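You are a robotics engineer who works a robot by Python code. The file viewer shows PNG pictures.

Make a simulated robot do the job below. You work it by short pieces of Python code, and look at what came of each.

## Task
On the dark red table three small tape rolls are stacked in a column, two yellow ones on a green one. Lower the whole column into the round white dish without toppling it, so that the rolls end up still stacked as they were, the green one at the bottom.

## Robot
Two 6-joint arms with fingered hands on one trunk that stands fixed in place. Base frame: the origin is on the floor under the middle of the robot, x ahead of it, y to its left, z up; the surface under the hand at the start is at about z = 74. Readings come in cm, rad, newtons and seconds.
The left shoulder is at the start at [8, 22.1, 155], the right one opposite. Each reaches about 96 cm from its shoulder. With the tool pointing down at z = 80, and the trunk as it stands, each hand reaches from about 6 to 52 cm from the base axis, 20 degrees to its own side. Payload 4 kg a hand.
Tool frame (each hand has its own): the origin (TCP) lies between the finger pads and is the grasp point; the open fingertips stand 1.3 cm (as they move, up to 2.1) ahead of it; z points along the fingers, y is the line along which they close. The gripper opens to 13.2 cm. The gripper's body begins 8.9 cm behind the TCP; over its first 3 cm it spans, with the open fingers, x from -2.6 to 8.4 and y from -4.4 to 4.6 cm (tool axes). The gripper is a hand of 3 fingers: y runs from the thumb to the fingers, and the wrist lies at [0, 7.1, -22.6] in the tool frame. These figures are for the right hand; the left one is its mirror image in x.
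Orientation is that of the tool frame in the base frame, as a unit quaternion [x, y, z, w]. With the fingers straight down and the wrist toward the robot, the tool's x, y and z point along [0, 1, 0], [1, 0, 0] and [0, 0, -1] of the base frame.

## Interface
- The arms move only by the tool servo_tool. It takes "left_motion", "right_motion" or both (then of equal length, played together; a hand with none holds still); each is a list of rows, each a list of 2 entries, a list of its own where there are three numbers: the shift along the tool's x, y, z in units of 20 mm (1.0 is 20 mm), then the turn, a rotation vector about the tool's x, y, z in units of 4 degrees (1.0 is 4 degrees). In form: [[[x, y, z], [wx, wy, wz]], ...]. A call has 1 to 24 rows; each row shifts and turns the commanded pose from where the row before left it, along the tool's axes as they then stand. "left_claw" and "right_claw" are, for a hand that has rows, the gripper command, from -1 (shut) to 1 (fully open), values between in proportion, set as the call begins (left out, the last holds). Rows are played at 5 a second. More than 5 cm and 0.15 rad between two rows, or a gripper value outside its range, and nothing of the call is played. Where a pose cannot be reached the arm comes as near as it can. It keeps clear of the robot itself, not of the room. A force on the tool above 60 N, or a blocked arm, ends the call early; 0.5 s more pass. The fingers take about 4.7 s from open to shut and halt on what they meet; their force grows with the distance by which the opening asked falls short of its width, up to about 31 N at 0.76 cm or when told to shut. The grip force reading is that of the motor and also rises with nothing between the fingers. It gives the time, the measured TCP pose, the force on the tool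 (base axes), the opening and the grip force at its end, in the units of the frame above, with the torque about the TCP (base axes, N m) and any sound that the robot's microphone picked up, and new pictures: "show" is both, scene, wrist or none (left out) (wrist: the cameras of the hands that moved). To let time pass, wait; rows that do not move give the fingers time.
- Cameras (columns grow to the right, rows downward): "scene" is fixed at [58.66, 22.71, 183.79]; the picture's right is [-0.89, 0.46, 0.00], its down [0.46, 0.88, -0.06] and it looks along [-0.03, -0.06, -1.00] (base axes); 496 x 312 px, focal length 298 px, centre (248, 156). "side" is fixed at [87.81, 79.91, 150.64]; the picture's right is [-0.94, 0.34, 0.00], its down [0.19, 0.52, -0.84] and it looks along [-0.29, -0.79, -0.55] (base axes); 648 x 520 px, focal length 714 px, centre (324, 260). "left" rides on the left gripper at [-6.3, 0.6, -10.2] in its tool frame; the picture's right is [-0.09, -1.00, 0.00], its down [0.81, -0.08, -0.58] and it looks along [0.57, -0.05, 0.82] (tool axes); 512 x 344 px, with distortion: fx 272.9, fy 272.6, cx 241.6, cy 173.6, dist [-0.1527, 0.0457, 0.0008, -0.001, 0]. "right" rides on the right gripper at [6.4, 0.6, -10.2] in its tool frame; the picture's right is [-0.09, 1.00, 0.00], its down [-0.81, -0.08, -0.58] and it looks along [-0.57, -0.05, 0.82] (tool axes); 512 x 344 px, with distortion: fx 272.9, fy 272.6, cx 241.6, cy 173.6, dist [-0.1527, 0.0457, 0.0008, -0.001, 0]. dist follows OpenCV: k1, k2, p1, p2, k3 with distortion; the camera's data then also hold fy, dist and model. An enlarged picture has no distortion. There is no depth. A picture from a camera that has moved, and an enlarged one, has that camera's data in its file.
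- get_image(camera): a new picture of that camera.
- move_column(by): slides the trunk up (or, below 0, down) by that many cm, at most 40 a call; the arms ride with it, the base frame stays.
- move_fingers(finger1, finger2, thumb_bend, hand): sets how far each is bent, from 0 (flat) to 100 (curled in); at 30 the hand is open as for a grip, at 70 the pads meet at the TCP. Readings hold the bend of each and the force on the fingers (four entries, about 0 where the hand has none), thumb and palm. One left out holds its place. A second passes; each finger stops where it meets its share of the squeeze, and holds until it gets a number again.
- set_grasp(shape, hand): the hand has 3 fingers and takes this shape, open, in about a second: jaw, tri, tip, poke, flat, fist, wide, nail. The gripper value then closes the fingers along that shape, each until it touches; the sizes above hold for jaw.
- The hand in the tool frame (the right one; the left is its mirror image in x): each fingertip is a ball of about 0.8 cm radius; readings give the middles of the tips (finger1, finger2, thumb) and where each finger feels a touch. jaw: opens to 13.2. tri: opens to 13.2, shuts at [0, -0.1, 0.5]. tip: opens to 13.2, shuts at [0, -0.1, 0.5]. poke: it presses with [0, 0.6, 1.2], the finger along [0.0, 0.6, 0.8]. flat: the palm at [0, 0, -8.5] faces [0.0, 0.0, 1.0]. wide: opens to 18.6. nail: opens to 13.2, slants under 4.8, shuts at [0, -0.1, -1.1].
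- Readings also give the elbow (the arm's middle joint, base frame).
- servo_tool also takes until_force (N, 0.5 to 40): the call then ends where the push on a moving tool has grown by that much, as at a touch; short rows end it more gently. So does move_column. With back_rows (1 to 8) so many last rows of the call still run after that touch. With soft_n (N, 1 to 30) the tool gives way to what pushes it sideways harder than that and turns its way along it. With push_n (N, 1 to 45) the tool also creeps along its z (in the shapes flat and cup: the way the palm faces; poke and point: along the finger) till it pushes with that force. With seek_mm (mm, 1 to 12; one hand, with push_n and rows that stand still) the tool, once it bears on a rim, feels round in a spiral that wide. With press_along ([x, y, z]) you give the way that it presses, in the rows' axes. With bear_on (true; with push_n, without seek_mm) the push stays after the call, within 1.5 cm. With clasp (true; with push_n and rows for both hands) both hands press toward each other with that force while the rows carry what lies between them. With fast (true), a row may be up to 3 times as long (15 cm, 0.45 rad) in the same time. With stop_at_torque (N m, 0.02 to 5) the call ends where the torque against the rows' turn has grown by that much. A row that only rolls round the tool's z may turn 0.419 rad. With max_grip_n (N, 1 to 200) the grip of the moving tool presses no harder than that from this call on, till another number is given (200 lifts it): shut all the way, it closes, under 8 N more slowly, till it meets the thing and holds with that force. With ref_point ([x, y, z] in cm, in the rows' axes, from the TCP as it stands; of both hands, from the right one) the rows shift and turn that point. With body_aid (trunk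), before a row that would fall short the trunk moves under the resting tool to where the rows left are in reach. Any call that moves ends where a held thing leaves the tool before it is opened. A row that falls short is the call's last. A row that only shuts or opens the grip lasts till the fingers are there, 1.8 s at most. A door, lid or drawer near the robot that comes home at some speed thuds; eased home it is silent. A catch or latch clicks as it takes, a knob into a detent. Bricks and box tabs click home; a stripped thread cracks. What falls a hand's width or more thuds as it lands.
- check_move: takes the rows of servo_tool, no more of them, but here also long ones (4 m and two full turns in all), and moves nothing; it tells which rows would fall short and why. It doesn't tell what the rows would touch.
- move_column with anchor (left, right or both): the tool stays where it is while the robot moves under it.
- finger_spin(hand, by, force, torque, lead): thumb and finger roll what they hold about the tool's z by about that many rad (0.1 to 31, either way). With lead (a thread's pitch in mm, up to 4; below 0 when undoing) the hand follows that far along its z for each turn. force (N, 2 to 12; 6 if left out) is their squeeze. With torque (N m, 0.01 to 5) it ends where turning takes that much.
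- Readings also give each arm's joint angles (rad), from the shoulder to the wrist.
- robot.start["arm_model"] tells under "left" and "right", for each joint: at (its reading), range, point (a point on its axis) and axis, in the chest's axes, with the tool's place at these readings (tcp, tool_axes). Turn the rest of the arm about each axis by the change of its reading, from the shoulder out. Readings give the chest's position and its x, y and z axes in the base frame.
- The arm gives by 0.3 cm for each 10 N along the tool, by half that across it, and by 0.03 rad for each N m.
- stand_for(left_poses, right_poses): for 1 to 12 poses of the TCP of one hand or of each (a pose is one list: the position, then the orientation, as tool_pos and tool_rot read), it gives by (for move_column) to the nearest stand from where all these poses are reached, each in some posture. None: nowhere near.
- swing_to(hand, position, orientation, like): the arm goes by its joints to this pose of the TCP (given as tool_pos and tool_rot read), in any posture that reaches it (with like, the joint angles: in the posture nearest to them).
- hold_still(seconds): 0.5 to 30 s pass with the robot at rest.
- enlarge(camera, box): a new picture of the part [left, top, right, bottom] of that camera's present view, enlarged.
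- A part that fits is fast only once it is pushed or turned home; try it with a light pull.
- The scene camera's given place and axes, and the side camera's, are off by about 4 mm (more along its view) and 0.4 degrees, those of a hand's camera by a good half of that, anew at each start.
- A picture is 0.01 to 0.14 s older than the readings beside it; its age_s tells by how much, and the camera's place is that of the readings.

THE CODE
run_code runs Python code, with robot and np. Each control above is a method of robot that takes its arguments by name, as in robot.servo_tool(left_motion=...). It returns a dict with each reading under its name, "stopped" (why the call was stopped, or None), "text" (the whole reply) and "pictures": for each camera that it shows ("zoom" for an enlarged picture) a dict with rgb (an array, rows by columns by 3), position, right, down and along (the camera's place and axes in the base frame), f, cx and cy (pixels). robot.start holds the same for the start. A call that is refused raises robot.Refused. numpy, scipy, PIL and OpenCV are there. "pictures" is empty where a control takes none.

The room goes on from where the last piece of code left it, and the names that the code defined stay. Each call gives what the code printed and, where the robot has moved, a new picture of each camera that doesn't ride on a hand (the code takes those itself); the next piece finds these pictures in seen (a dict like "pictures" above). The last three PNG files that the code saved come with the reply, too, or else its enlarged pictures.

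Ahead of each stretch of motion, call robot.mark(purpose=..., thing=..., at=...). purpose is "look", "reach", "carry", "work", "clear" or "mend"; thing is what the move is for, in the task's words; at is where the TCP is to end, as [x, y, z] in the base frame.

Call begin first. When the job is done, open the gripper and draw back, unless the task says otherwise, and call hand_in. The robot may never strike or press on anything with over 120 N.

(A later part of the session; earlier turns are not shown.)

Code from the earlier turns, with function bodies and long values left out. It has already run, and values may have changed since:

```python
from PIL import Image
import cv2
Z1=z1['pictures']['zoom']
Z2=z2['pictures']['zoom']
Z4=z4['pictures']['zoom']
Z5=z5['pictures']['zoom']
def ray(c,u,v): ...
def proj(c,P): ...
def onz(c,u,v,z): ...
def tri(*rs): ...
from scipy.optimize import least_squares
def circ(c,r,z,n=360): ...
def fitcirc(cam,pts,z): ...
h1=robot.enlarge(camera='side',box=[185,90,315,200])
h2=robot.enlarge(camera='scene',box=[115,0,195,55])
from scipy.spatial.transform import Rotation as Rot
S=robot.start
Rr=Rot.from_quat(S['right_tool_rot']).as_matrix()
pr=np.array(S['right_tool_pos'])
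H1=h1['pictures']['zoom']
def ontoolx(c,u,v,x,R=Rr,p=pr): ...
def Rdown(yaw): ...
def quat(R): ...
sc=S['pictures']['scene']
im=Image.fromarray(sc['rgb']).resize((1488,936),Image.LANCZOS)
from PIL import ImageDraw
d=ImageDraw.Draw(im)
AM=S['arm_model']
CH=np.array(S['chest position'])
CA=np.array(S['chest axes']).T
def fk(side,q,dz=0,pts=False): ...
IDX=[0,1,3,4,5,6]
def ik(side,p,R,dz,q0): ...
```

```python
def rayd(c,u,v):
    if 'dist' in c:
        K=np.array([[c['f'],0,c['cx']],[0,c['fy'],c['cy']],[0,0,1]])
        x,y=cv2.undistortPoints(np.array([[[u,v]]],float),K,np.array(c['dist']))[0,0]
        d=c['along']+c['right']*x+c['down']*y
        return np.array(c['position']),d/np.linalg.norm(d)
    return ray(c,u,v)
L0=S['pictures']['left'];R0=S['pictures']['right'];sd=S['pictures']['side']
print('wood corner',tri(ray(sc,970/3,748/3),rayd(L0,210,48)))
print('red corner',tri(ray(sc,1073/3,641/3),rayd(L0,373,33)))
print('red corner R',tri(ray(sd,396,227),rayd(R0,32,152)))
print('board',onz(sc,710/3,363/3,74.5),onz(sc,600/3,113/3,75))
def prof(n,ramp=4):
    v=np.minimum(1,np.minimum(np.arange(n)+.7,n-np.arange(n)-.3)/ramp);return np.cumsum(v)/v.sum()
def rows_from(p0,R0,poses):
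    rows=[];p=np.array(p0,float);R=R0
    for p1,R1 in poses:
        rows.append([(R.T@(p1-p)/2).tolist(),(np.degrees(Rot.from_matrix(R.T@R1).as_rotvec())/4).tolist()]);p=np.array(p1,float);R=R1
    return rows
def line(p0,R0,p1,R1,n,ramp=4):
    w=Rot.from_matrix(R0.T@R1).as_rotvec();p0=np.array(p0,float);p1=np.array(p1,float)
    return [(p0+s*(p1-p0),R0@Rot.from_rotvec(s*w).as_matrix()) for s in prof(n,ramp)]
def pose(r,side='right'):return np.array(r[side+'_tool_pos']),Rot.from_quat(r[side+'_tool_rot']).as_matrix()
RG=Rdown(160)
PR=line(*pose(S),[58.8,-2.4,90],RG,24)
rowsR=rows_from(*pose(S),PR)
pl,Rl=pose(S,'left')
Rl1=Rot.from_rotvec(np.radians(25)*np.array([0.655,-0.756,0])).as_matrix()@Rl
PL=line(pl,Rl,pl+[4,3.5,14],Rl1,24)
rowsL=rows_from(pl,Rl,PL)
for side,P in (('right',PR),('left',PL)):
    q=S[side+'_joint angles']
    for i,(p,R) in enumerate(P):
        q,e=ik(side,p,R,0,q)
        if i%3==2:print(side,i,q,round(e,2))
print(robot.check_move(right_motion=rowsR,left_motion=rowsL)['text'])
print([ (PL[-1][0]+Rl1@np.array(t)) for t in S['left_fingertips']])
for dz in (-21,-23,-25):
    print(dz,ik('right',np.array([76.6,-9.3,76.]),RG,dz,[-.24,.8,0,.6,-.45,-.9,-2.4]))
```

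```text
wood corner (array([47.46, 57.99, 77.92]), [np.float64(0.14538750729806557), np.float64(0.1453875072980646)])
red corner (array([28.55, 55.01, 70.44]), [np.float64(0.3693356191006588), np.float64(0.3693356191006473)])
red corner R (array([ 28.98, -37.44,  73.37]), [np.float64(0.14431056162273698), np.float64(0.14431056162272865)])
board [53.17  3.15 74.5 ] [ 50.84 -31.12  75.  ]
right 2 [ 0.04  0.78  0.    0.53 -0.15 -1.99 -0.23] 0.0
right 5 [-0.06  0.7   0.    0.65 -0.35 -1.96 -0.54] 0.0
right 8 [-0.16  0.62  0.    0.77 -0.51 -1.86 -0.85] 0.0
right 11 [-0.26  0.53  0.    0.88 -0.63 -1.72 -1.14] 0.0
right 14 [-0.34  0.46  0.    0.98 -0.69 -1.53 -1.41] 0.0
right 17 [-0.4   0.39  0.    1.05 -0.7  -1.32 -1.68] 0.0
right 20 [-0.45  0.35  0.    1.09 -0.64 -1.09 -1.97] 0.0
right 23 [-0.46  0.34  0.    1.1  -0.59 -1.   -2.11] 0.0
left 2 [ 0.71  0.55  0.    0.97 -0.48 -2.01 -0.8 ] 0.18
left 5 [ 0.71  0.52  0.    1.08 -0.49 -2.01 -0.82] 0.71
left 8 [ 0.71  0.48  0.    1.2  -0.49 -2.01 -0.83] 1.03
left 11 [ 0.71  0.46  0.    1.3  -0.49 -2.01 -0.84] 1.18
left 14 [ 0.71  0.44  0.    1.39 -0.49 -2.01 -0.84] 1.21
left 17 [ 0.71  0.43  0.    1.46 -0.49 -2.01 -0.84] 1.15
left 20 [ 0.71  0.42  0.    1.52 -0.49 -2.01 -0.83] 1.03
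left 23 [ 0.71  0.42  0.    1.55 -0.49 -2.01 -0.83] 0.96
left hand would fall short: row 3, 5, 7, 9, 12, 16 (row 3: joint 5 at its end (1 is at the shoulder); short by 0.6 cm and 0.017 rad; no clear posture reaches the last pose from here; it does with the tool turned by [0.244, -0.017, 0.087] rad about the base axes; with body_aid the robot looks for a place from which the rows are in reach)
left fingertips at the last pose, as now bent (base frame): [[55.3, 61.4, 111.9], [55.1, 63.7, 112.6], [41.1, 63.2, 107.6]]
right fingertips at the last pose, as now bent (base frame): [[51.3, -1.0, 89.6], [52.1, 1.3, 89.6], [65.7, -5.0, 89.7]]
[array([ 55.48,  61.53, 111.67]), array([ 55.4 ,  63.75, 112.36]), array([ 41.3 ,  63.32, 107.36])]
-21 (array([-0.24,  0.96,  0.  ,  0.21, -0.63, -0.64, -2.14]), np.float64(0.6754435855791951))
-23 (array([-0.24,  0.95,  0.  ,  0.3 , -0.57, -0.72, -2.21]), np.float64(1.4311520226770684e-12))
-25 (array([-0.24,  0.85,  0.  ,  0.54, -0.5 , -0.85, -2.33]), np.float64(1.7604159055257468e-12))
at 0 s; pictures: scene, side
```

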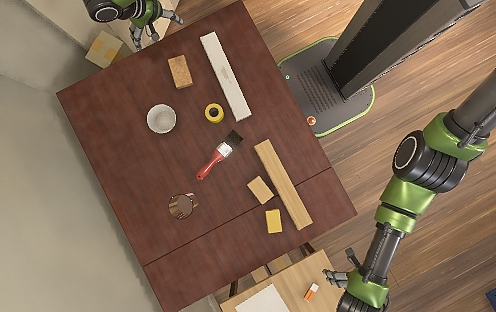

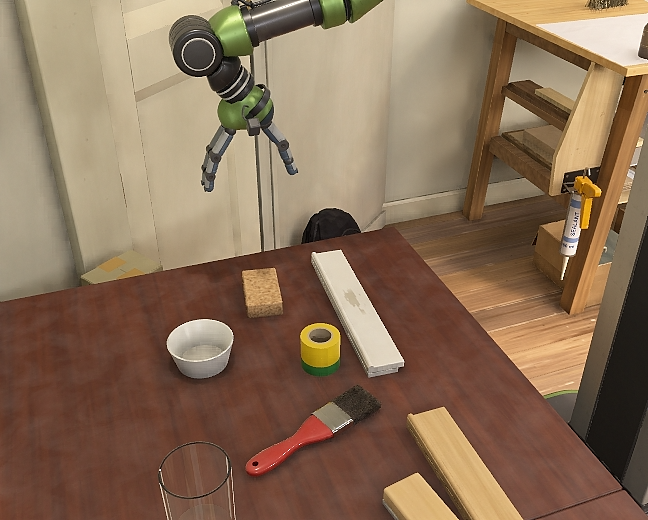

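```python
RG=Rdown(155)
PR=line(*pose(S),[58.8,-2.4,89],RG,24)
rowsR=rows_from(*pose(S),PR)
ql0=np.array(S['left_joint angles']);ql1=ql0+[0,0.0,0,0.72,0,0.08,0]
a0,b0=fk('left',ql0)
PL=[]
for s in prof(24):
    a,b=fk('left',ql0+s*(ql1-ql0));PL.append((a-a0+pl,b@b0.T@Rl))
rowsL=rows_from(pl,Rl,PL)
c=robot.check_move(right_motion=rowsR,left_motion=rowsL);print(c['text'])
low=min((PL[-1][0]+PL[-1][1]@np.array(t))[2] for t in S['left_fingertips'])
print(PL[-1][0],low)
if 'short' not in c['text'] and low-25>87:
    robot.mark(purpose='reach',thing='column of tape rolls',at=[58.8,-2.4,89])
    r=robot.servo_tool(right_motion=rowsR,left_motion=rowsL,right_claw=0.2)
    print(r['text'])
    if not r['stopped']:
        r=robot.move_column(by=-25,anchor='right');print(r['text'])
    W1=robot.get_image(camera='right')['pictures']['right']
    Image.fromarray(W1['rgb']).resize((1536,1032),Image.LANCZOS).save('a.png')
```

```text
every row is in reach
left fingertips at the last pose, as now bent (base frame): [[60.7, 65.9, 126.2], [60.4, 68.0, 127.3], [48.1, 69.6, 119.1]]
right fingertips at the last pose, as now bent (base frame): [[51.5, -0.3, 88.6], [52.5, 1.9, 88.6], [65.5, -5.5, 88.7]]
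[ 54.39  68.19 123.04] 118.83360126591012
time_s: 6.0
left_tool_pos: [54.24, 68.08, 123.15]
left_tool_rot: [0.666, 0.64, 0.383, 0.021]
left_ft_force: [-0.7, 0.8, 0.5]
left_moment: [-0.03, 0.0, -0.04]
left_grip_width: 13.19
left_gripper_force: 0.0
left_shape: jaw
left_bend: [30.0, 30.0, 30.0]
left_finger forces: [0.1, 0.0, 0.0, 0.0, 0.0, 0.0]
left_fingertips: [[-1.14, 7.34, 0.53], [1.18, 7.38, 0.49], [0.02, -7.54, 0.42]]
left_joint angles: [0.709, 0.555, 0.0, 1.674, -0.492, -1.946, -0.815]
left_elbow: [25.26, 37.42, 125.03]
right_tool_pos: [58.62, -2.14, 89.06]
right_tool_rot: [-0.538, 0.843, 0.001, -0.001]
right_ft_force: [0.9, 0.0, -0.1]
right_moment: [0.01, -0.01, -0.04]
right_grip_width: 8.03
right_gripper_force: 0.1
right_shape: jaw
right_bend: [46.0, 46.0, 46.0]
right_finger forces: [0.0, 0.0, 0.0, 0.1, 0.1, 0.0]
right_fingertips: [[1.2, 4.66, 0.58], [-1.15, 4.7, 0.64], [0.01, -4.85, 0.37]]
right_joint angles: [-0.475, 0.349, 0.0, 1.058, -0.634, -1.03, -2.002]
right_elbow: [23.14, -14.51, 121.11]
left joints allow a turn about the tool's z of: [2.094, -0.175]
right joints allow a turn about the tool's z of: [1.222, -0.698]
trunk travel left (down, up): [-80.3, 3.7]
chest position: [0.31, 0.26, 154.97]
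chest axes: [[1.0, 0.0, -0.0026], [0.0, 1.0, -0.0015], [0.0026, 0.0015, 1.0]]
time_s: 10.2
left_tool_pos: [54.27, 68.15, 98.27]
left_tool_rot: [0.666, 0.639, 0.383, 0.02]
left_ft_force: [-0.5, -0.5, -0.5]
left_moment: [-0.01, -0.01, 0.04]
left_grip_width: 13.19
left_gripper_force: 0.1
left_shape: jaw
left_bend: [30.0, 30.0, 30.0]
left_finger forces: [0.1, 0.0, 0.0, 0.0, 0.0, 0.0]
left_fingertips: [[-1.14, 7.34, 0.53], [1.18, 7.38, 0.49], [0.02, -7.54, 0.42]]
left_joint angles: [0.709, 0.557, 0.0, 1.67, -0.492, -1.944, -0.813]
left_elbow: [25.48, 37.13, 99.99]
right_tool_pos: [58.68, -2.34, 89.26]
right_tool_rot: [-0.538, 0.843, 0.001, -0.001]
right_ft_force: [0.2, -0.2, 0.5]
right_moment: [0.0, 0.03, -0.01]
right_grip_width: 8.03
right_gripper_force: 0.0
right_shape: jaw
right_bend: [46.0, 46.0, 46.0]
right_finger forces: [0.1, 0.0, 0.0, 0.0, 0.0, 0.0]
right_fingertips: [[1.2, 4.66, 0.58], [-1.15, 4.7, 0.64], [0.01, -4.85, 0.37]]
right_joint angles: [-0.475, 0.407, 0.0, 1.716, -0.534, -1.635, -2.402]
right_elbow: [24.38, -13.79, 96.94]
trunk travel left (down, up): [-55.3, 28.7]
chest position: [0.38, 0.2, 130.26]
chest axes: [[1.0, 0.0, -0.0028], [0.0, 1.0, -0.0016], [0.0028, 0.0016, 1.0]]
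at 10 s; pictures: scene, side, a.png
```

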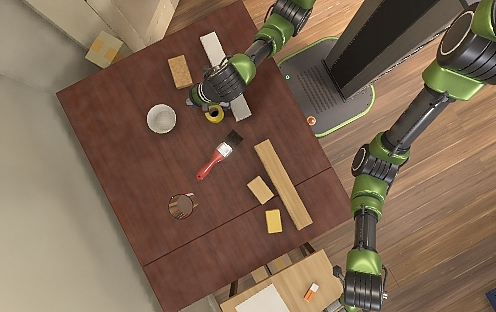

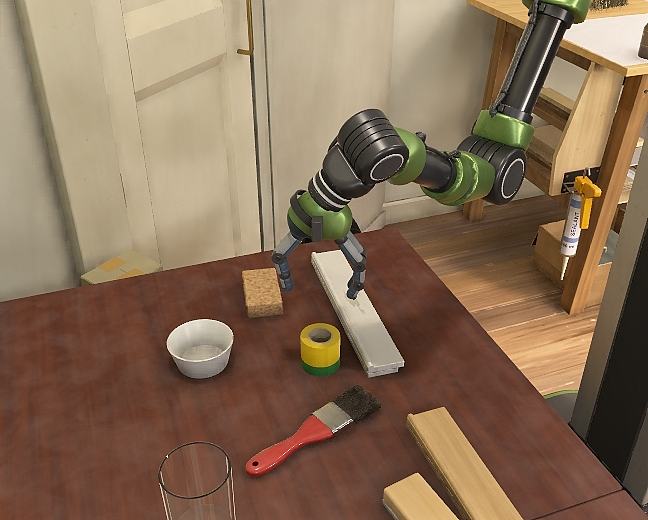

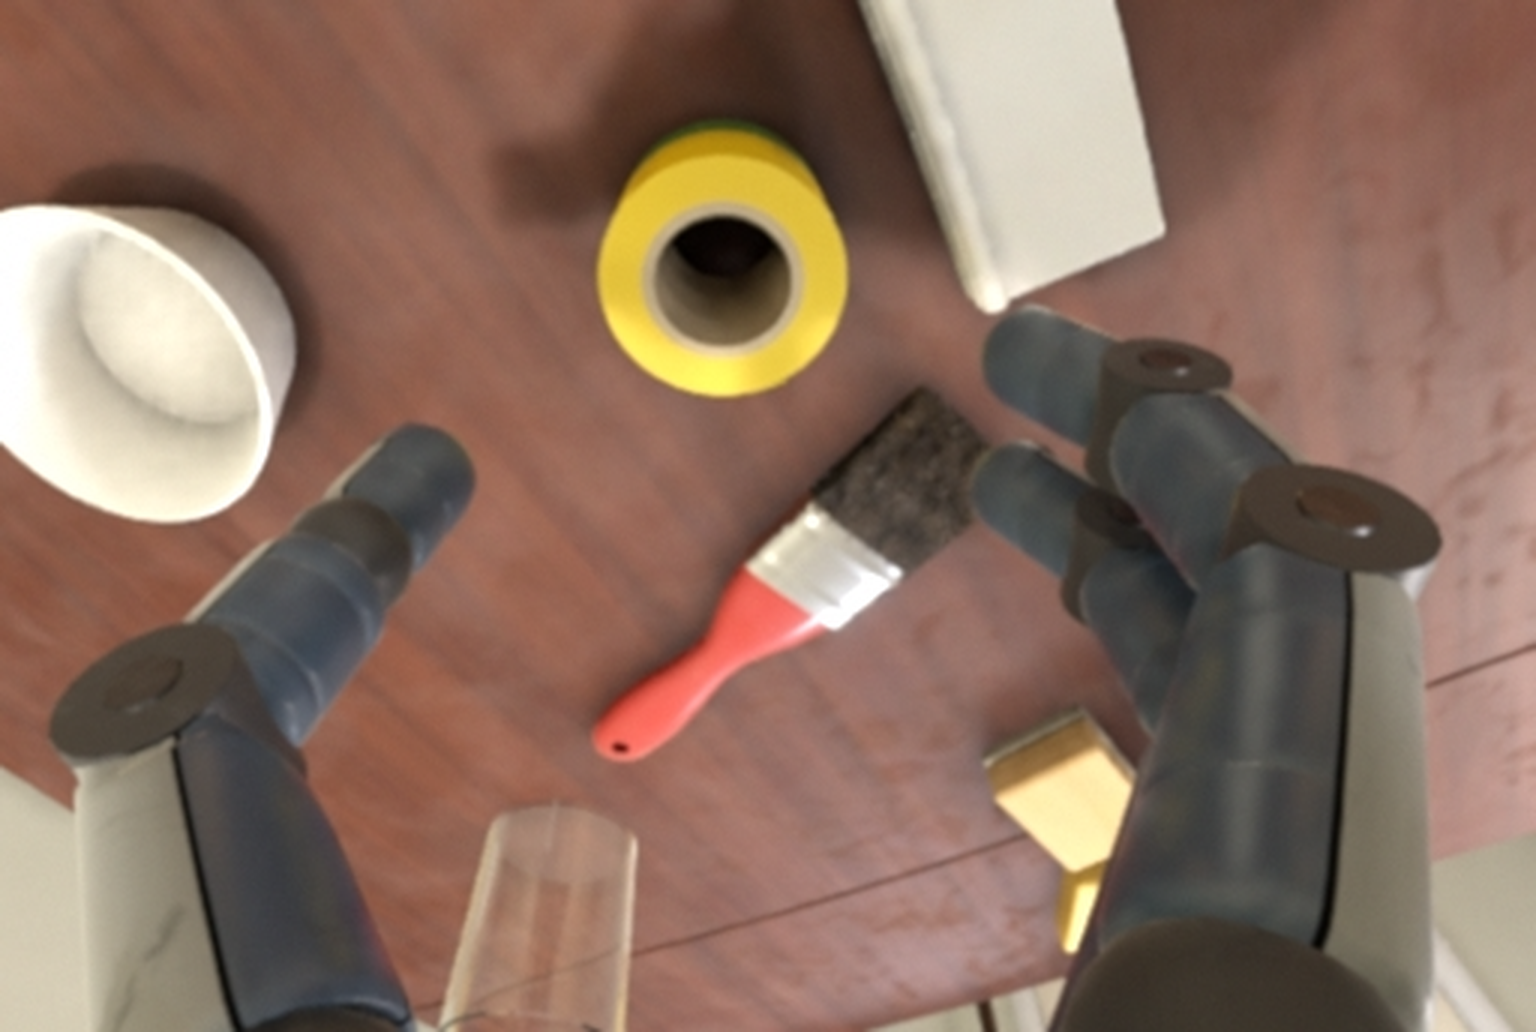

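```python
r1=r;p1,R1=pose(r1)
H5=robot.enlarge(camera='side',box=[266,225,374,312])['pictures']['zoom']
W1a=robot.enlarge(camera='right',box=[160,30,330,144])['pictures']['zoom']
W1b=robot.enlarge(camera='right',box=[90,60,400,240])['pictures']['zoom']
def overlay(c,items,name,s=2):
    im=Image.fromarray(c['rgb']);im=im.resize((im.width*s,im.height*s),Image.LANCZOS);d=ImageDraw.Draw(im)
    for P,col in items:
        for u,v in np.atleast_2d(proj(c,P))*s:d.ellipse([u-1,v-1,u+1,v+1],fill=col)
    im.save(name)
def ball(c,P,rad,n=30):
    a=P-c['position'];a/=np.linalg.norm(a);e1=np.cross(a,[0,0,1.]);e1/=np.linalg.norm(e1);e2=np.cross(a,e1)
    t=np.linspace(0,2*np.pi,n)[:,None];return P+rad*(e1*np.cos(t)+e2*np.sin(t))
def tips(r):
    p,R=pose(r);return [p+R@np.array(t) for t in r['right_fingertips']]
overlay(H5,[(ball(H5,t,q),'red') for t,q in zip(tips(r1),(.8,.8,.88))],'a.png')
overlay(W1b,[(ball(W1b,t,q),'red') for t,q in zip(tips(r1),(.8,.8,.88))],'b.png',3)
overlay(W1a,[(circ([58.8,-2.4],3.13,79.3,60),'red'),(circ([58.8,-2.4],1.75,79.3,40),'red'),(circ([58.8,-2.4],3.13,73.6,60),'blue')],'c.png',3)
```

```text
at 10 s; pictures: a.png, b.png, c.png
```

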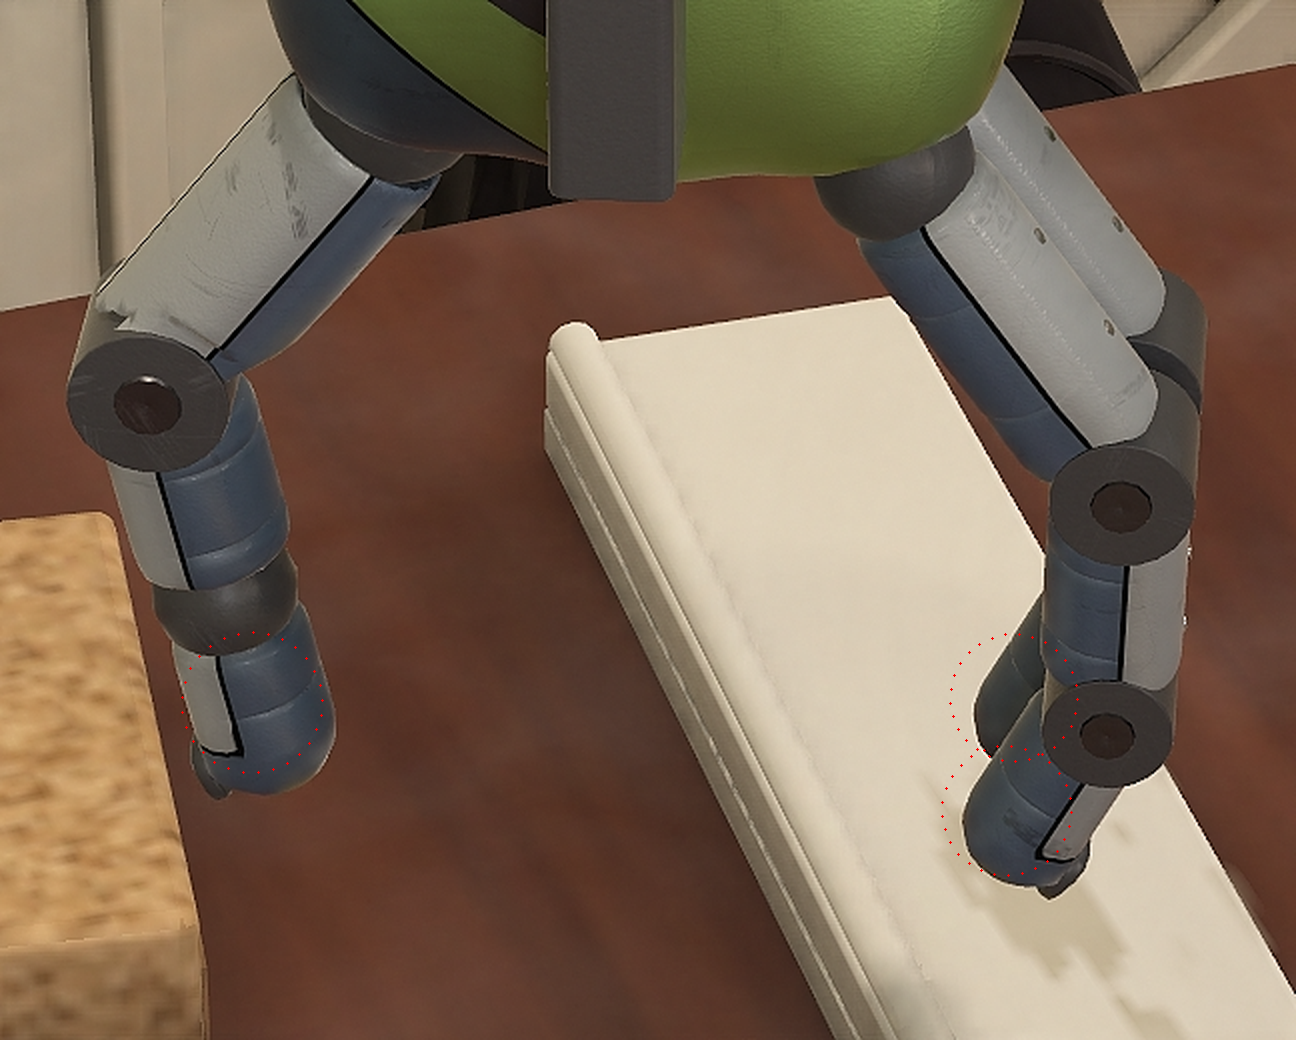

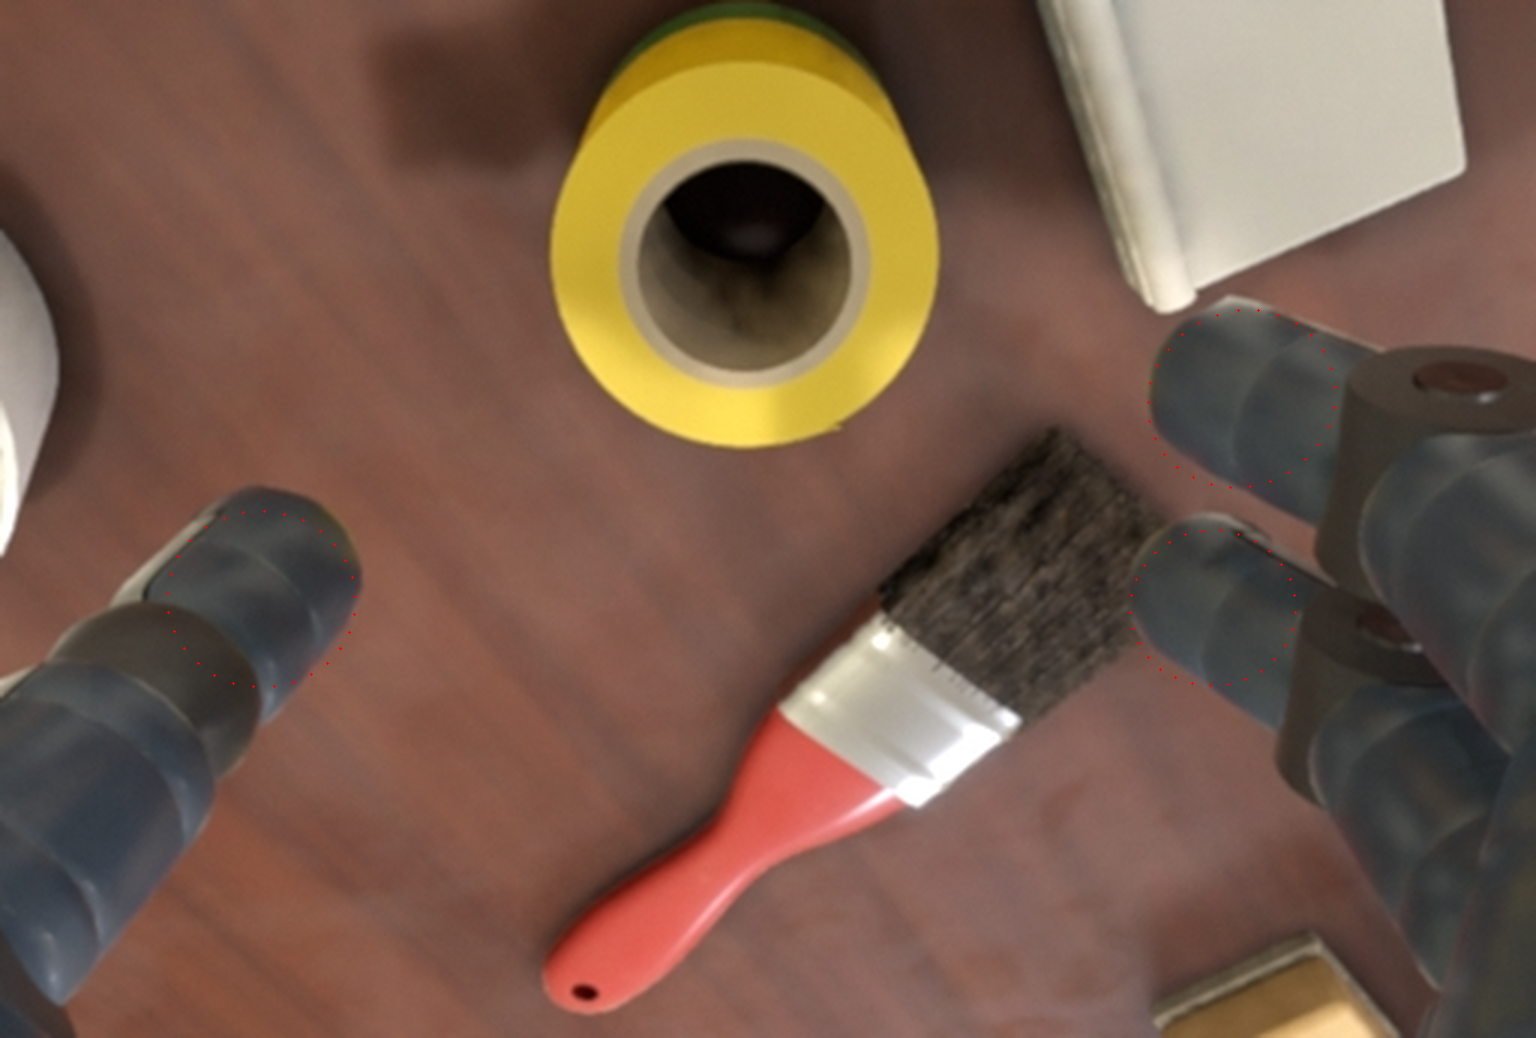

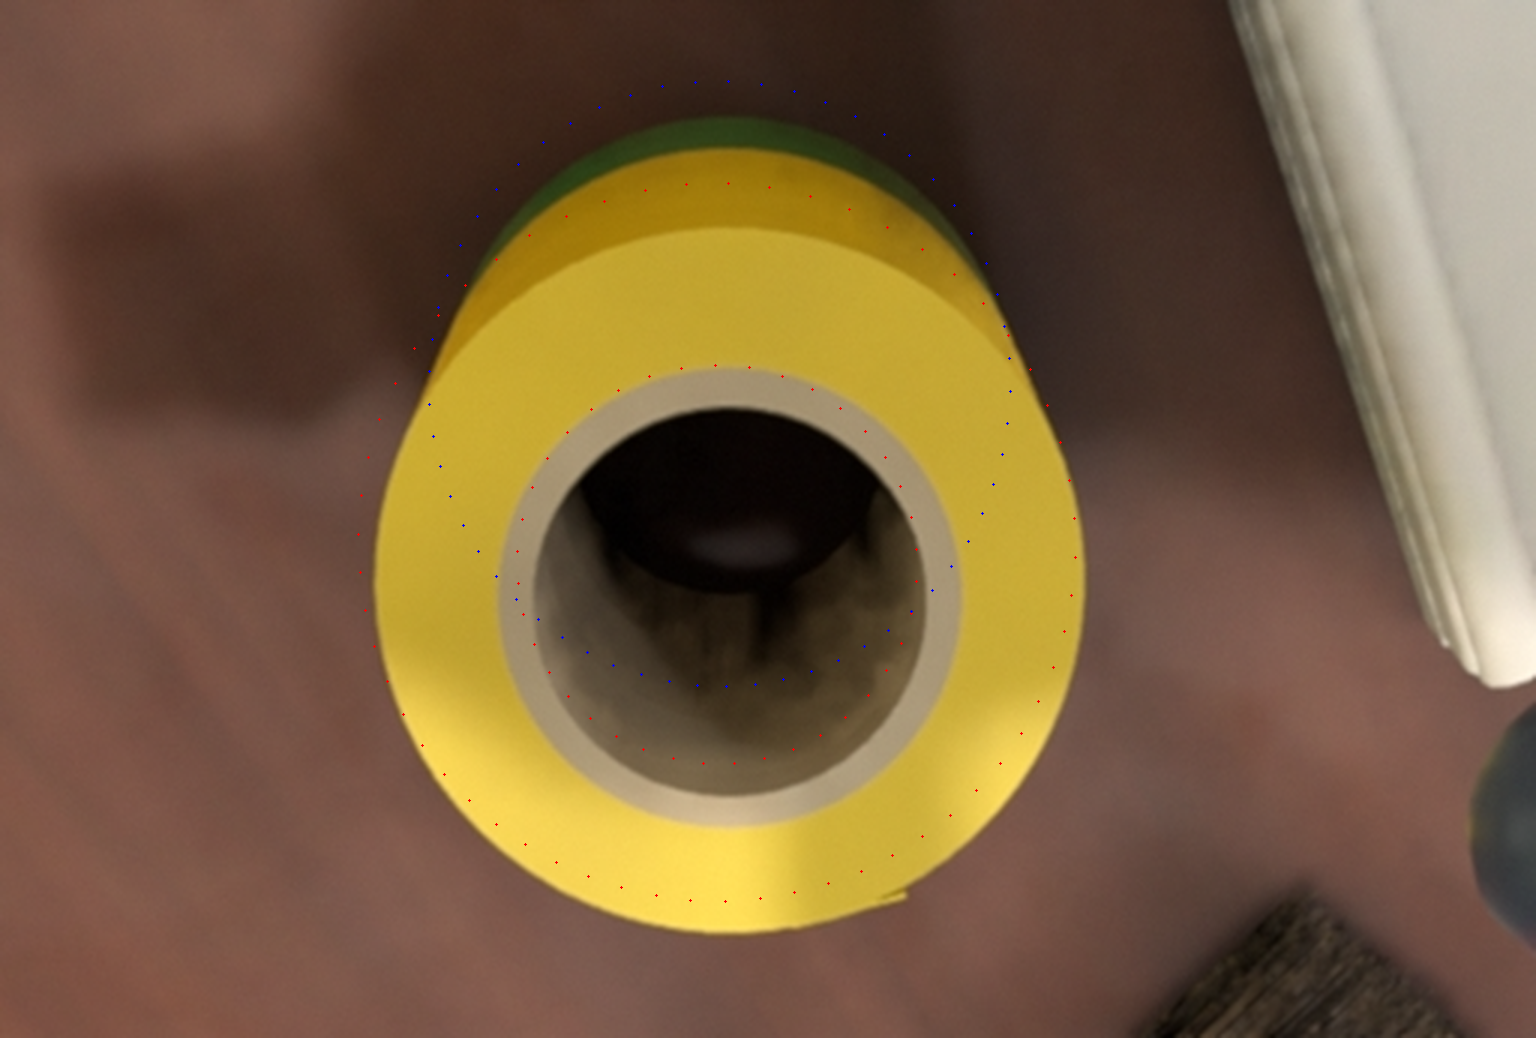

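```python
for n,(u,v,x) in dict(f2base=(893,160,-1.2),f2j2=(1121,507,-2.15),f2j3=(1107,735,-2.05),f2tip=(1026,823,-1.17),nail=(1050,898,-1.17),tbase=(385,100,0),tj2=(148,404,-1.05),tj3=(226,590,0),ttip=(262,724,0),tnail=(222,798,0),tnail2=(191,750,0)).items():
    print(n,ontoolx(H5,u/2,v/2,x,R1,p1))
print(H5['f']*2/((p1-H5['position'])@H5['along']))
W1c=robot.enlarge(camera='right',box=[0,55,130,185])['pictures']['zoom']
overlay(W1c,[(circ([76.5,-9.2],5.23,78.1,60),'red')],'a.png',3)
overlay(Z2,[],'b.png',2)
H6=robot.enlarge(camera='scene',box=[175,85,235,128])['pictures']['zoom']
overlay(H6,[(ball(H6,t,q),'red') for t,q in zip(tips(r1),(.8,.8,.88))],'c.png',3)
```

```text
f2base [-1.2   3.2  -8.77]
f2j2 [-2.15  6.03 -4.64]
f2j3 [-2.05  5.93 -1.23]
f2tip [-1.17  4.94  0.79]
nail [-1.17  5.26  1.92]
tbase [ 0.   -2.97 -8.57]
tj2 [-1.05 -5.83 -4.76]
tj3 [ 0.   -5.13 -1.34]
ttip [ 0.   -4.74  0.68]
tnail [ 0.   -5.29  1.85]
tnail2 [ 0.   -5.65  1.13]
80.08982681090802
at 10 s; pictures: a.png, b.png, c.png
```

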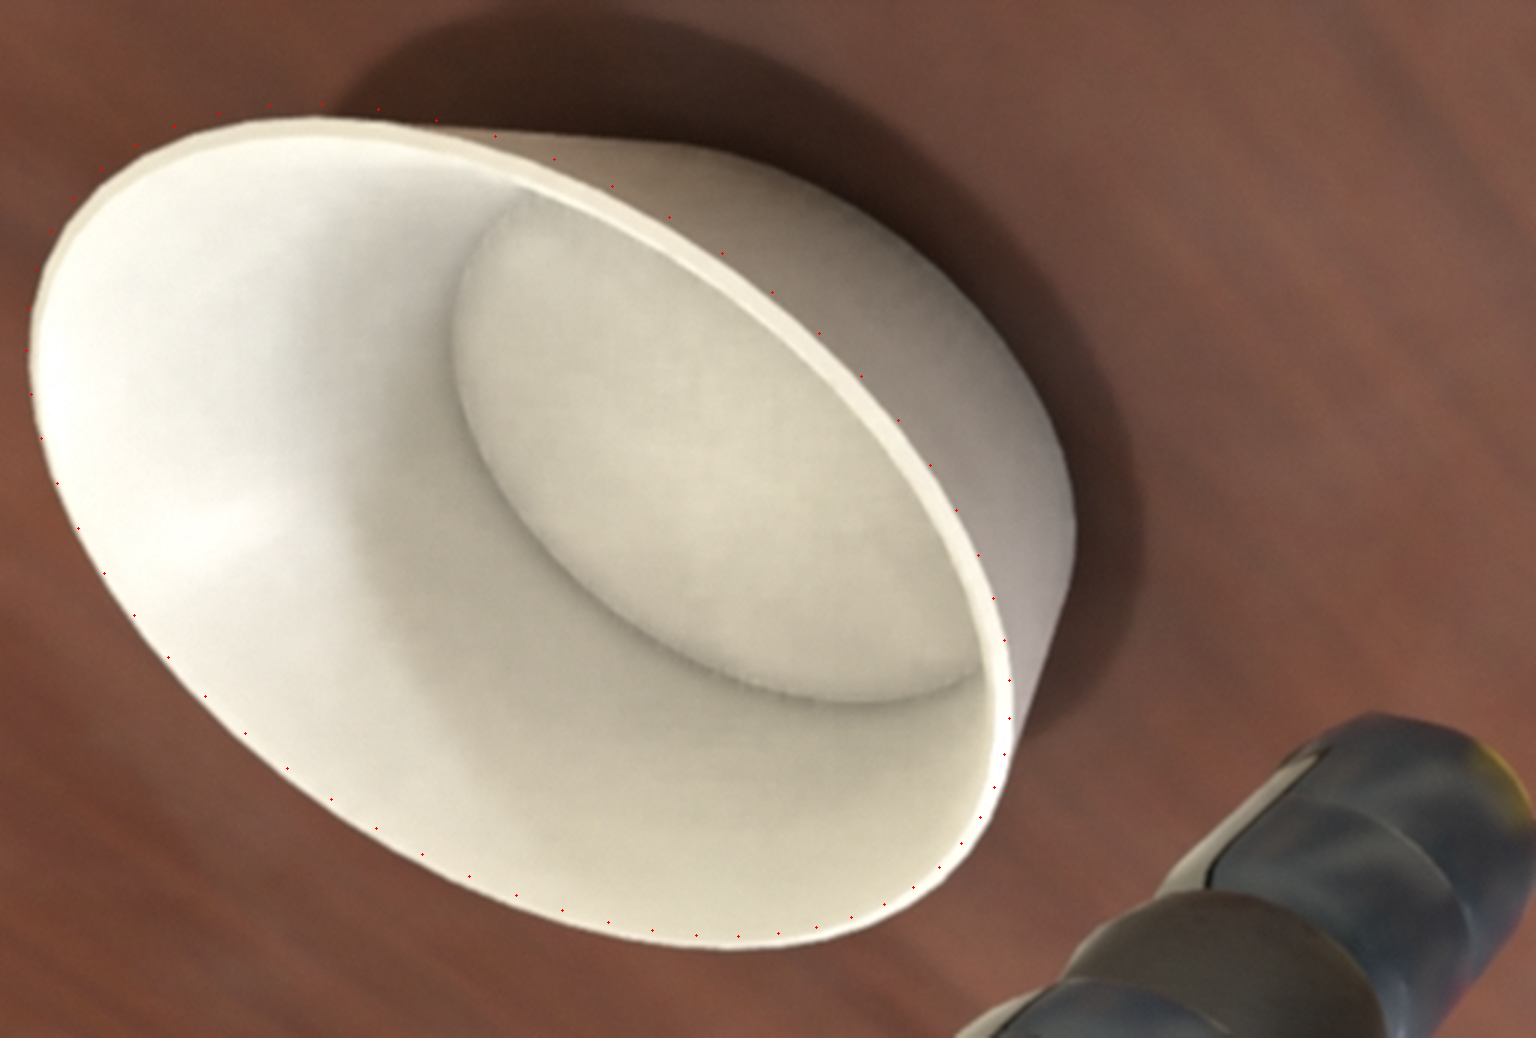

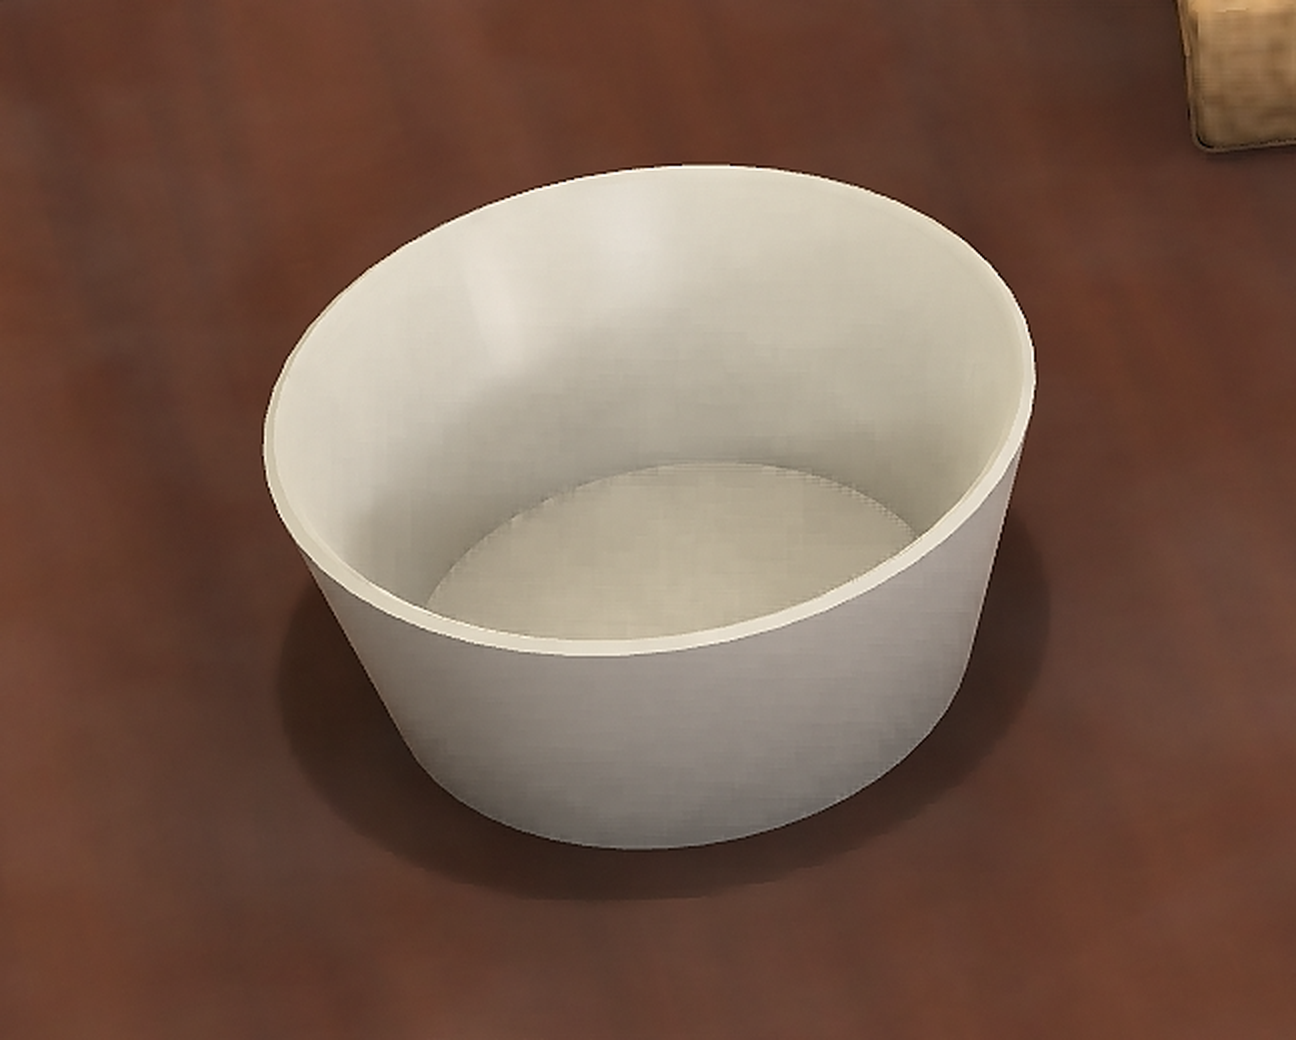

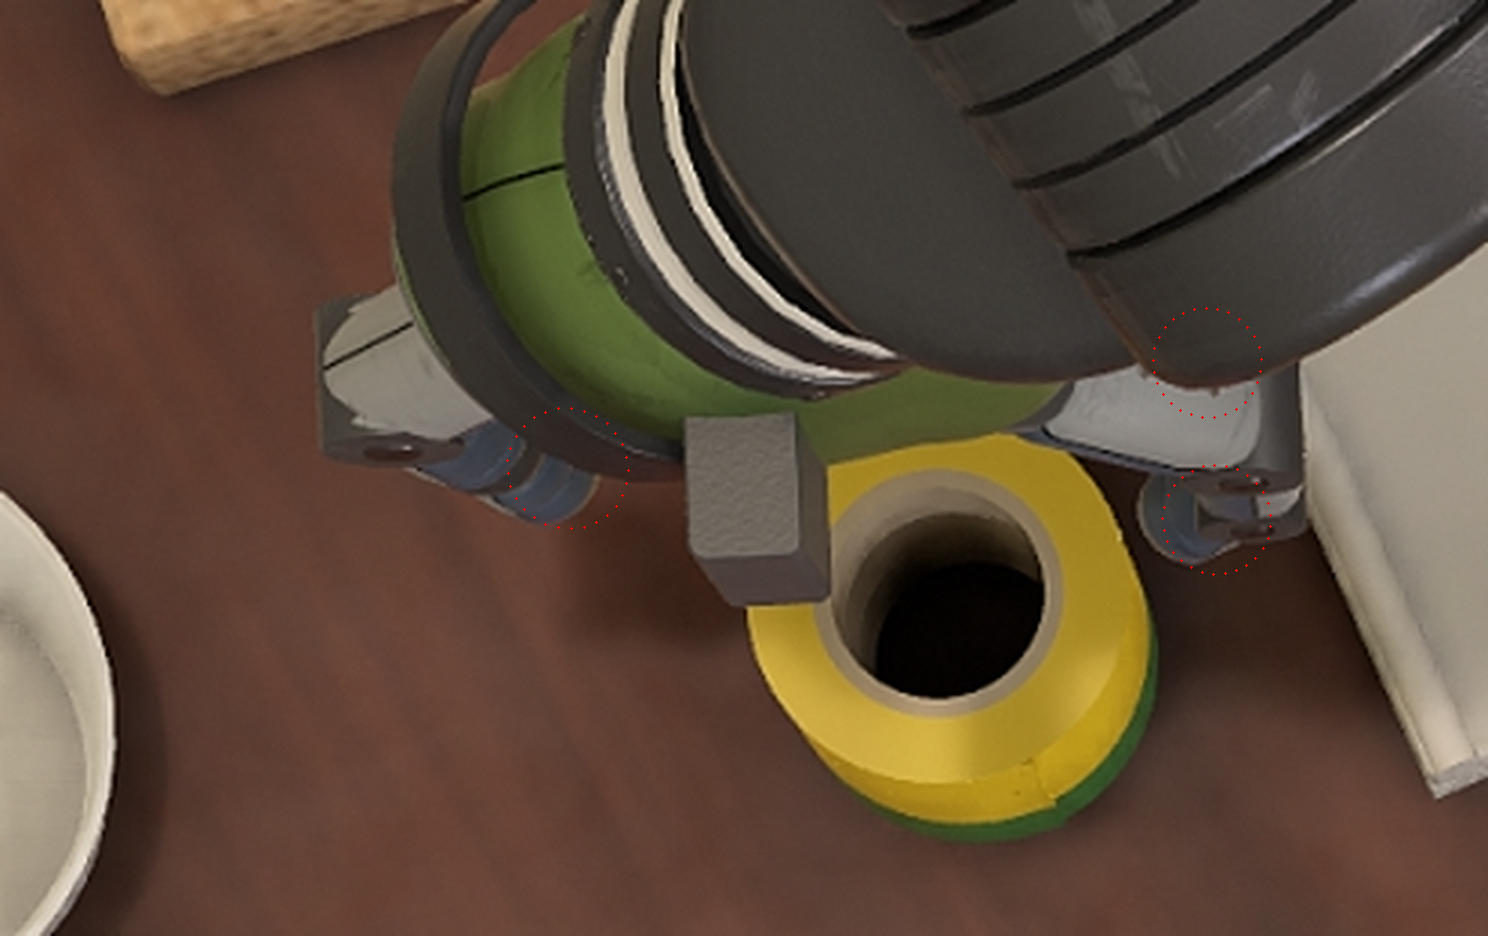

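```python
def adj(c,x,Rt=None):
    c=dict(c);t=x[:3];w=x[3:6]
    if Rt is not None:t=Rt@t;w=Rt@w
    M=Rot.from_rotvec(w).as_matrix()
    A=np.stack([c['right'],c['down'],c['along']],1);U,_,V=np.linalg.svd(A);A=M@U@V
    c['position']=c['position']+t;c['right'],c['down'],c['along']=A.T
    return c
names=['cx','cy','R','r','zt','H','dx','dy','Rr','zr','Rf','zf','Rb','Ri']
x0=[58.8,-2.3,3.13,1.75,73.6,5.7,76.5,-9.2,5.23,78.1,3.75,73.9,4.1,5.03]
A=lambda l,s:(np.array(l,float))/s
OBS=[ # camera id, cam, toolR, circle, points, sigma(cm)
('side',Z1,None,'top',A([(164,200),(424,200),(294,118),(294,283)],1),.03),
('side',Z1,None,'hole',A([(221,199),(366,199),(294,153),(294,245)],1),.03),
('side',Z1,None,'base',A([(296,464),(220,447),(380,442)],1),.06),
('side',Z1,None,'seam',A([(296,406),(220,389),(380,384)],1),.06),
('scene',Z4,None,'top',A([(303,318),(647,314),(475,146),(475,487)],2),.03),
('w',W1a,R1,'top',A([(374,585),(1086,580),(730,227),(730,934)],3),.02),
('w',W1a,R1,'hole',A([(533,600),(927,600),(730,407),(730,796)],3),.02),
('w',W1a,R1,'base',A([(730,116)],3),.02),
('w',W1a,R1,'seam',A([(730,148)],3),.02),
('side',Z2,None,'rim',A([(263,447),(1036,372),(705,164),(590,656)],2),.03),
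('side',Z2,None,'rimi',A([(273,447),(1026,372),(590,641)],2),.03),
('side',Z2,None,'floor',A([(428,603),(520,515),(720,461),(850,488),(915,535)],2),.05),
('side',Z2,None,'dbase',A([(640,849),(425,770),(955,700)],2),.05),
('scene',Z5,None,'rim',A([(251,328),(759,322),(508,74),(502,577)],2),.03),
('scene',Z5,None,'floor',A([(389,362),(565,184),(560,535)],2),.06),
('w',W1c,R1,'rim',A([(29,355),(310,116),(1015,720),(740,950)],3),.03),
('w',W1c,R1,'rimi',A([(320,136),(993,720)],3),.03),
('w',W1c,R1,'floor',A([(452,335),(860,704),(560,565),(520,200),(975,672)],3),.05),
('w',W1c,R1,'dbase',A([(1076,520),(690,145)],3),.06),
]
pS=S['right_fingertips']
PTS=[ # camera id, cam, toolR, world point, pixel, sigma(cm)
('side',H5,None,tips(r1)[1],A((1026,823),2),.08),('side',H5,None,tips(r1)[2],A((263,724),2),.08),
('side',H1,None,tips(S)[0],A((133,462),1),.1),('side',H1,None,tips(S)[2],A((521,379),1),.1),
('scene',H6,None,tips(r1)[1],A((1190,512),3),.1),('scene',H6,None,tips(r1)[2],A((540,465),3),.1),
('w',W1b,R1,tips(r1)[0],A((1243,390),3),.07),('w',W1b,R1,tips(r1)[1],A((1215,598),3),.07),('w',W1b,R1,tips(r1)[2],A((264,582),3),.07),
]
def resid(x):
    g=dict(zip(names,x));n=len(names);off={'side':x[n:n+6],'scene':x[n+6:n+12],'w':x[n+12:n+18]}
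    C={'top':(g['cx'],g['cy'],g['R'],g['zt']+g['H']),'hole':(g['cx'],g['cy'],g['r'],g['zt']+g['H']),'base':(g['cx'],g['cy'],g['R'],g['zt']),'seam':(g['cx'],g['cy'],g['R'],g['zt']+g['H']/3),
       'rim':(g['dx'],g['dy'],g['Rr'],g['zr']),'rimi':(g['dx'],g['dy'],g['Ri'],g['zr']),'floor':(g['dx'],g['dy'],g['Rf'],g['zf']),'dbase':(g['dx'],g['dy'],g['Rb'],g['zt'])}
    out=[]
    for cid,c,Rt,k,pts,s in OBS:
        cc=adj(c,off[cid],Rt);a,b,rad,z=C[k]
        for u,v in pts:out.append((np.linalg.norm(onz(cc,u,v,z)[:2]-[a,b])-rad)/s)
    for cid,c,Rt,P,uv,s in PTS:
        cc=adj(c,off[cid],Rt);out+=list((proj(cc,P)-uv)*((P-cc['position'])@cc['along'])/cc['f']/s)
    for k,s in (('side',1),('scene',1),('w',.55)):
        out+=list(off[k][:3]/(.35*s))+list(off[k][3:]/(np.radians(.3)*s))
    return np.array(out)
def solve():
    global G,OFF
    sol=least_squares(resid,np.r_[x0,np.zeros(18)],x_scale='jac')
    sdv=np.sqrt(np.diag(np.linalg.inv(sol.jac.T@sol.jac)));n=len(names)
    G=dict(zip(names,sol.x));OFF={'side':sol.x[n:n+6],'scene':sol.x[n+6:n+12],'w':sol.x[n+12:n+18]}
    print('; '.join(f'{a}={b:.2f}±{c:.2f}' for a,b,c in zip(names,sol.x,sdv)));print('rms',np.sqrt((sol.fun**2).mean()),np.abs(sol.fun).max())
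    for k,v in OFF.items():print(k,v[:3],np.degrees(v[3:]))
solve()
```

```text
cx=58.84±0.03; cy=-2.13±0.04; R=3.11±0.01; r=1.73±0.01; zt=74.04±0.08; H=5.67±0.04; dx=76.42±0.05; dy=-9.07±0.06; Rr=5.22±0.01; zr=78.55±0.07; Rf=3.73±0.03; zf=74.32±0.09; Rb=4.02±0.04; Ri=5.02±0.02
rms 0.6293568454338069 2.22632569572007
side [ 0.09 -0.19 -0.27] [-0.2  -0.1  -0.07]
scene [-0.24  0.04 -0.  ] [ 0.13 -0.06 -0.32]
w [-0.03  0.   -0.21] [ 0.05  0.09 -0.03]
at 10 s; pictures: none, as the robot has not moved
```

```python
cW=adj(W1a,OFF['w'],R1);cS=adj(Z1,OFF['side']);cT=adj(Z4,OFF['scene'])
print('board foot corner',tri(ray(cS,605,471),ray(cT,921/2,498/2))[0], 'edge',onz(cW,1232/3,0,74.04),onz(cW,1443/3,642/3,74.04),onz(cS,373,0,74.04),onz(cS,605,471,74.04))
print('bead',tri(ray(cS,625,408),ray(cW,1505/3,665/3)))
RGt=Rdown(155)@Rot.from_rotvec([np.radians(-1.6),0,0]).as_matrix()
COL=np.array([G['cx'],G['cy']])
def tcp_for(cxy,ztip,R=RGt):return np.array([*cxy,ztip])-R@np.array([0.02,0.045,0.49])
pg=tcp_for(COL,G['zt']+1.55);print(pg)
print('finger1 at',pg+RGt@np.array([1.2,4.35,0.6]))
robot.mark(purpose='reach',thing='green tape roll at the bottom of the column',at=pg.tolist())
P=line(p1,R1,pg+[0,0,0.35],RGt,16,5)
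# finish the sideways correction and the turn early, above the column
P=[(np.r_[p1[:2]+(pg[:2]-p1[:2])*min(1,(i+1)/6),p[2]],R1@Rot.from_rotvec(min(1,(i+1)/6)*Rot.from_matrix(R1.T@RGt).as_rotvec()).as_matrix()) for i,(p,R) in enumerate(P)]
r=robot.servo_tool(right_motion=rows_from(p1,R1,P),right_claw=0.11)
def rep(r):print(r['stopped'],{k[6:]:r[k] for k in r if k.startswith('right_') and k[6:] in('tool_pos','tool_rot','ft_force','moment','grip_width','gripper_force','finger forces','fingertips','bend')},r['time_s'],[l for l in r['text'].split('\n') if 'sound' in l or 'heard' in l]);print(np.array(tips(r)))
rep(r);r2=r;p2,R2=pose(r2)
H7=robot.enlarge(camera='side',box=[267,300,375,387])['pictures']['zoom']
W2=robot.enlarge(camera='right',box=[40,50,440,320])['pictures']['zoom']
def model(c,r,cxy=COL,z0=None):
    z0=G['zt'] if z0 is None else z0
    return [(ball(c,t,q),'red') for t,q in zip(tips(r),(.8,.8,.88))]+[(circ(cxy,G['R'],z0+h,60),'cyan') for h in (0,G['H']/3,G['H'])]+[(circ(cxy,G['r'],z0+G['H'],40),'cyan')]
c=adj(H7,OFF['side']);overlay(c,model(c,r2),'a.png')
c=adj(W2,OFF['w'],R2);overlay(c,model(c,r2),'b.png',3)
```

```text
board foot corner [52.98  3.59 74.02] edge [52.54 -3.24 74.04] [53.    3.88 74.04] [ 51.55 -16.02  74.04] [52.99  3.6  74.04]
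bead (array([52.62,  3.61, 75.91]), [np.float64(0.07966766601541493), np.float64(0.07966766601540093)])
[58.9  -2.13 76.08]
finger1 at [54.44 -1.37 75.6 ]
None {'tool_pos': [58.87, -1.97, 76.26], 'tool_rot': [-0.538, 0.843, 0.013, -0.009], 'ft_force': [1.2, 0.2, 0.0], 'moment': [0.02, -0.01, -0.03], 'grip_width': 7.29, 'gripper_force': 0.0, 'bend': [48.0, 48.0, 48.0], 'finger forces': [0.0, 0.0, 0.0, 0.0, 0.1, 0.1], 'fingertips': [[1.12, 4.41, 0.49], [-1.24, 4.41, 0.47], [-0.02, -4.57, 0.37]]} 13.7 []
[[54.39 -1.12 75.91]
 [55.38  1.02 75.93]
 [63.01 -3.87 75.75]]
at 14 s; pictures: scene, side, a.png, b.png
```

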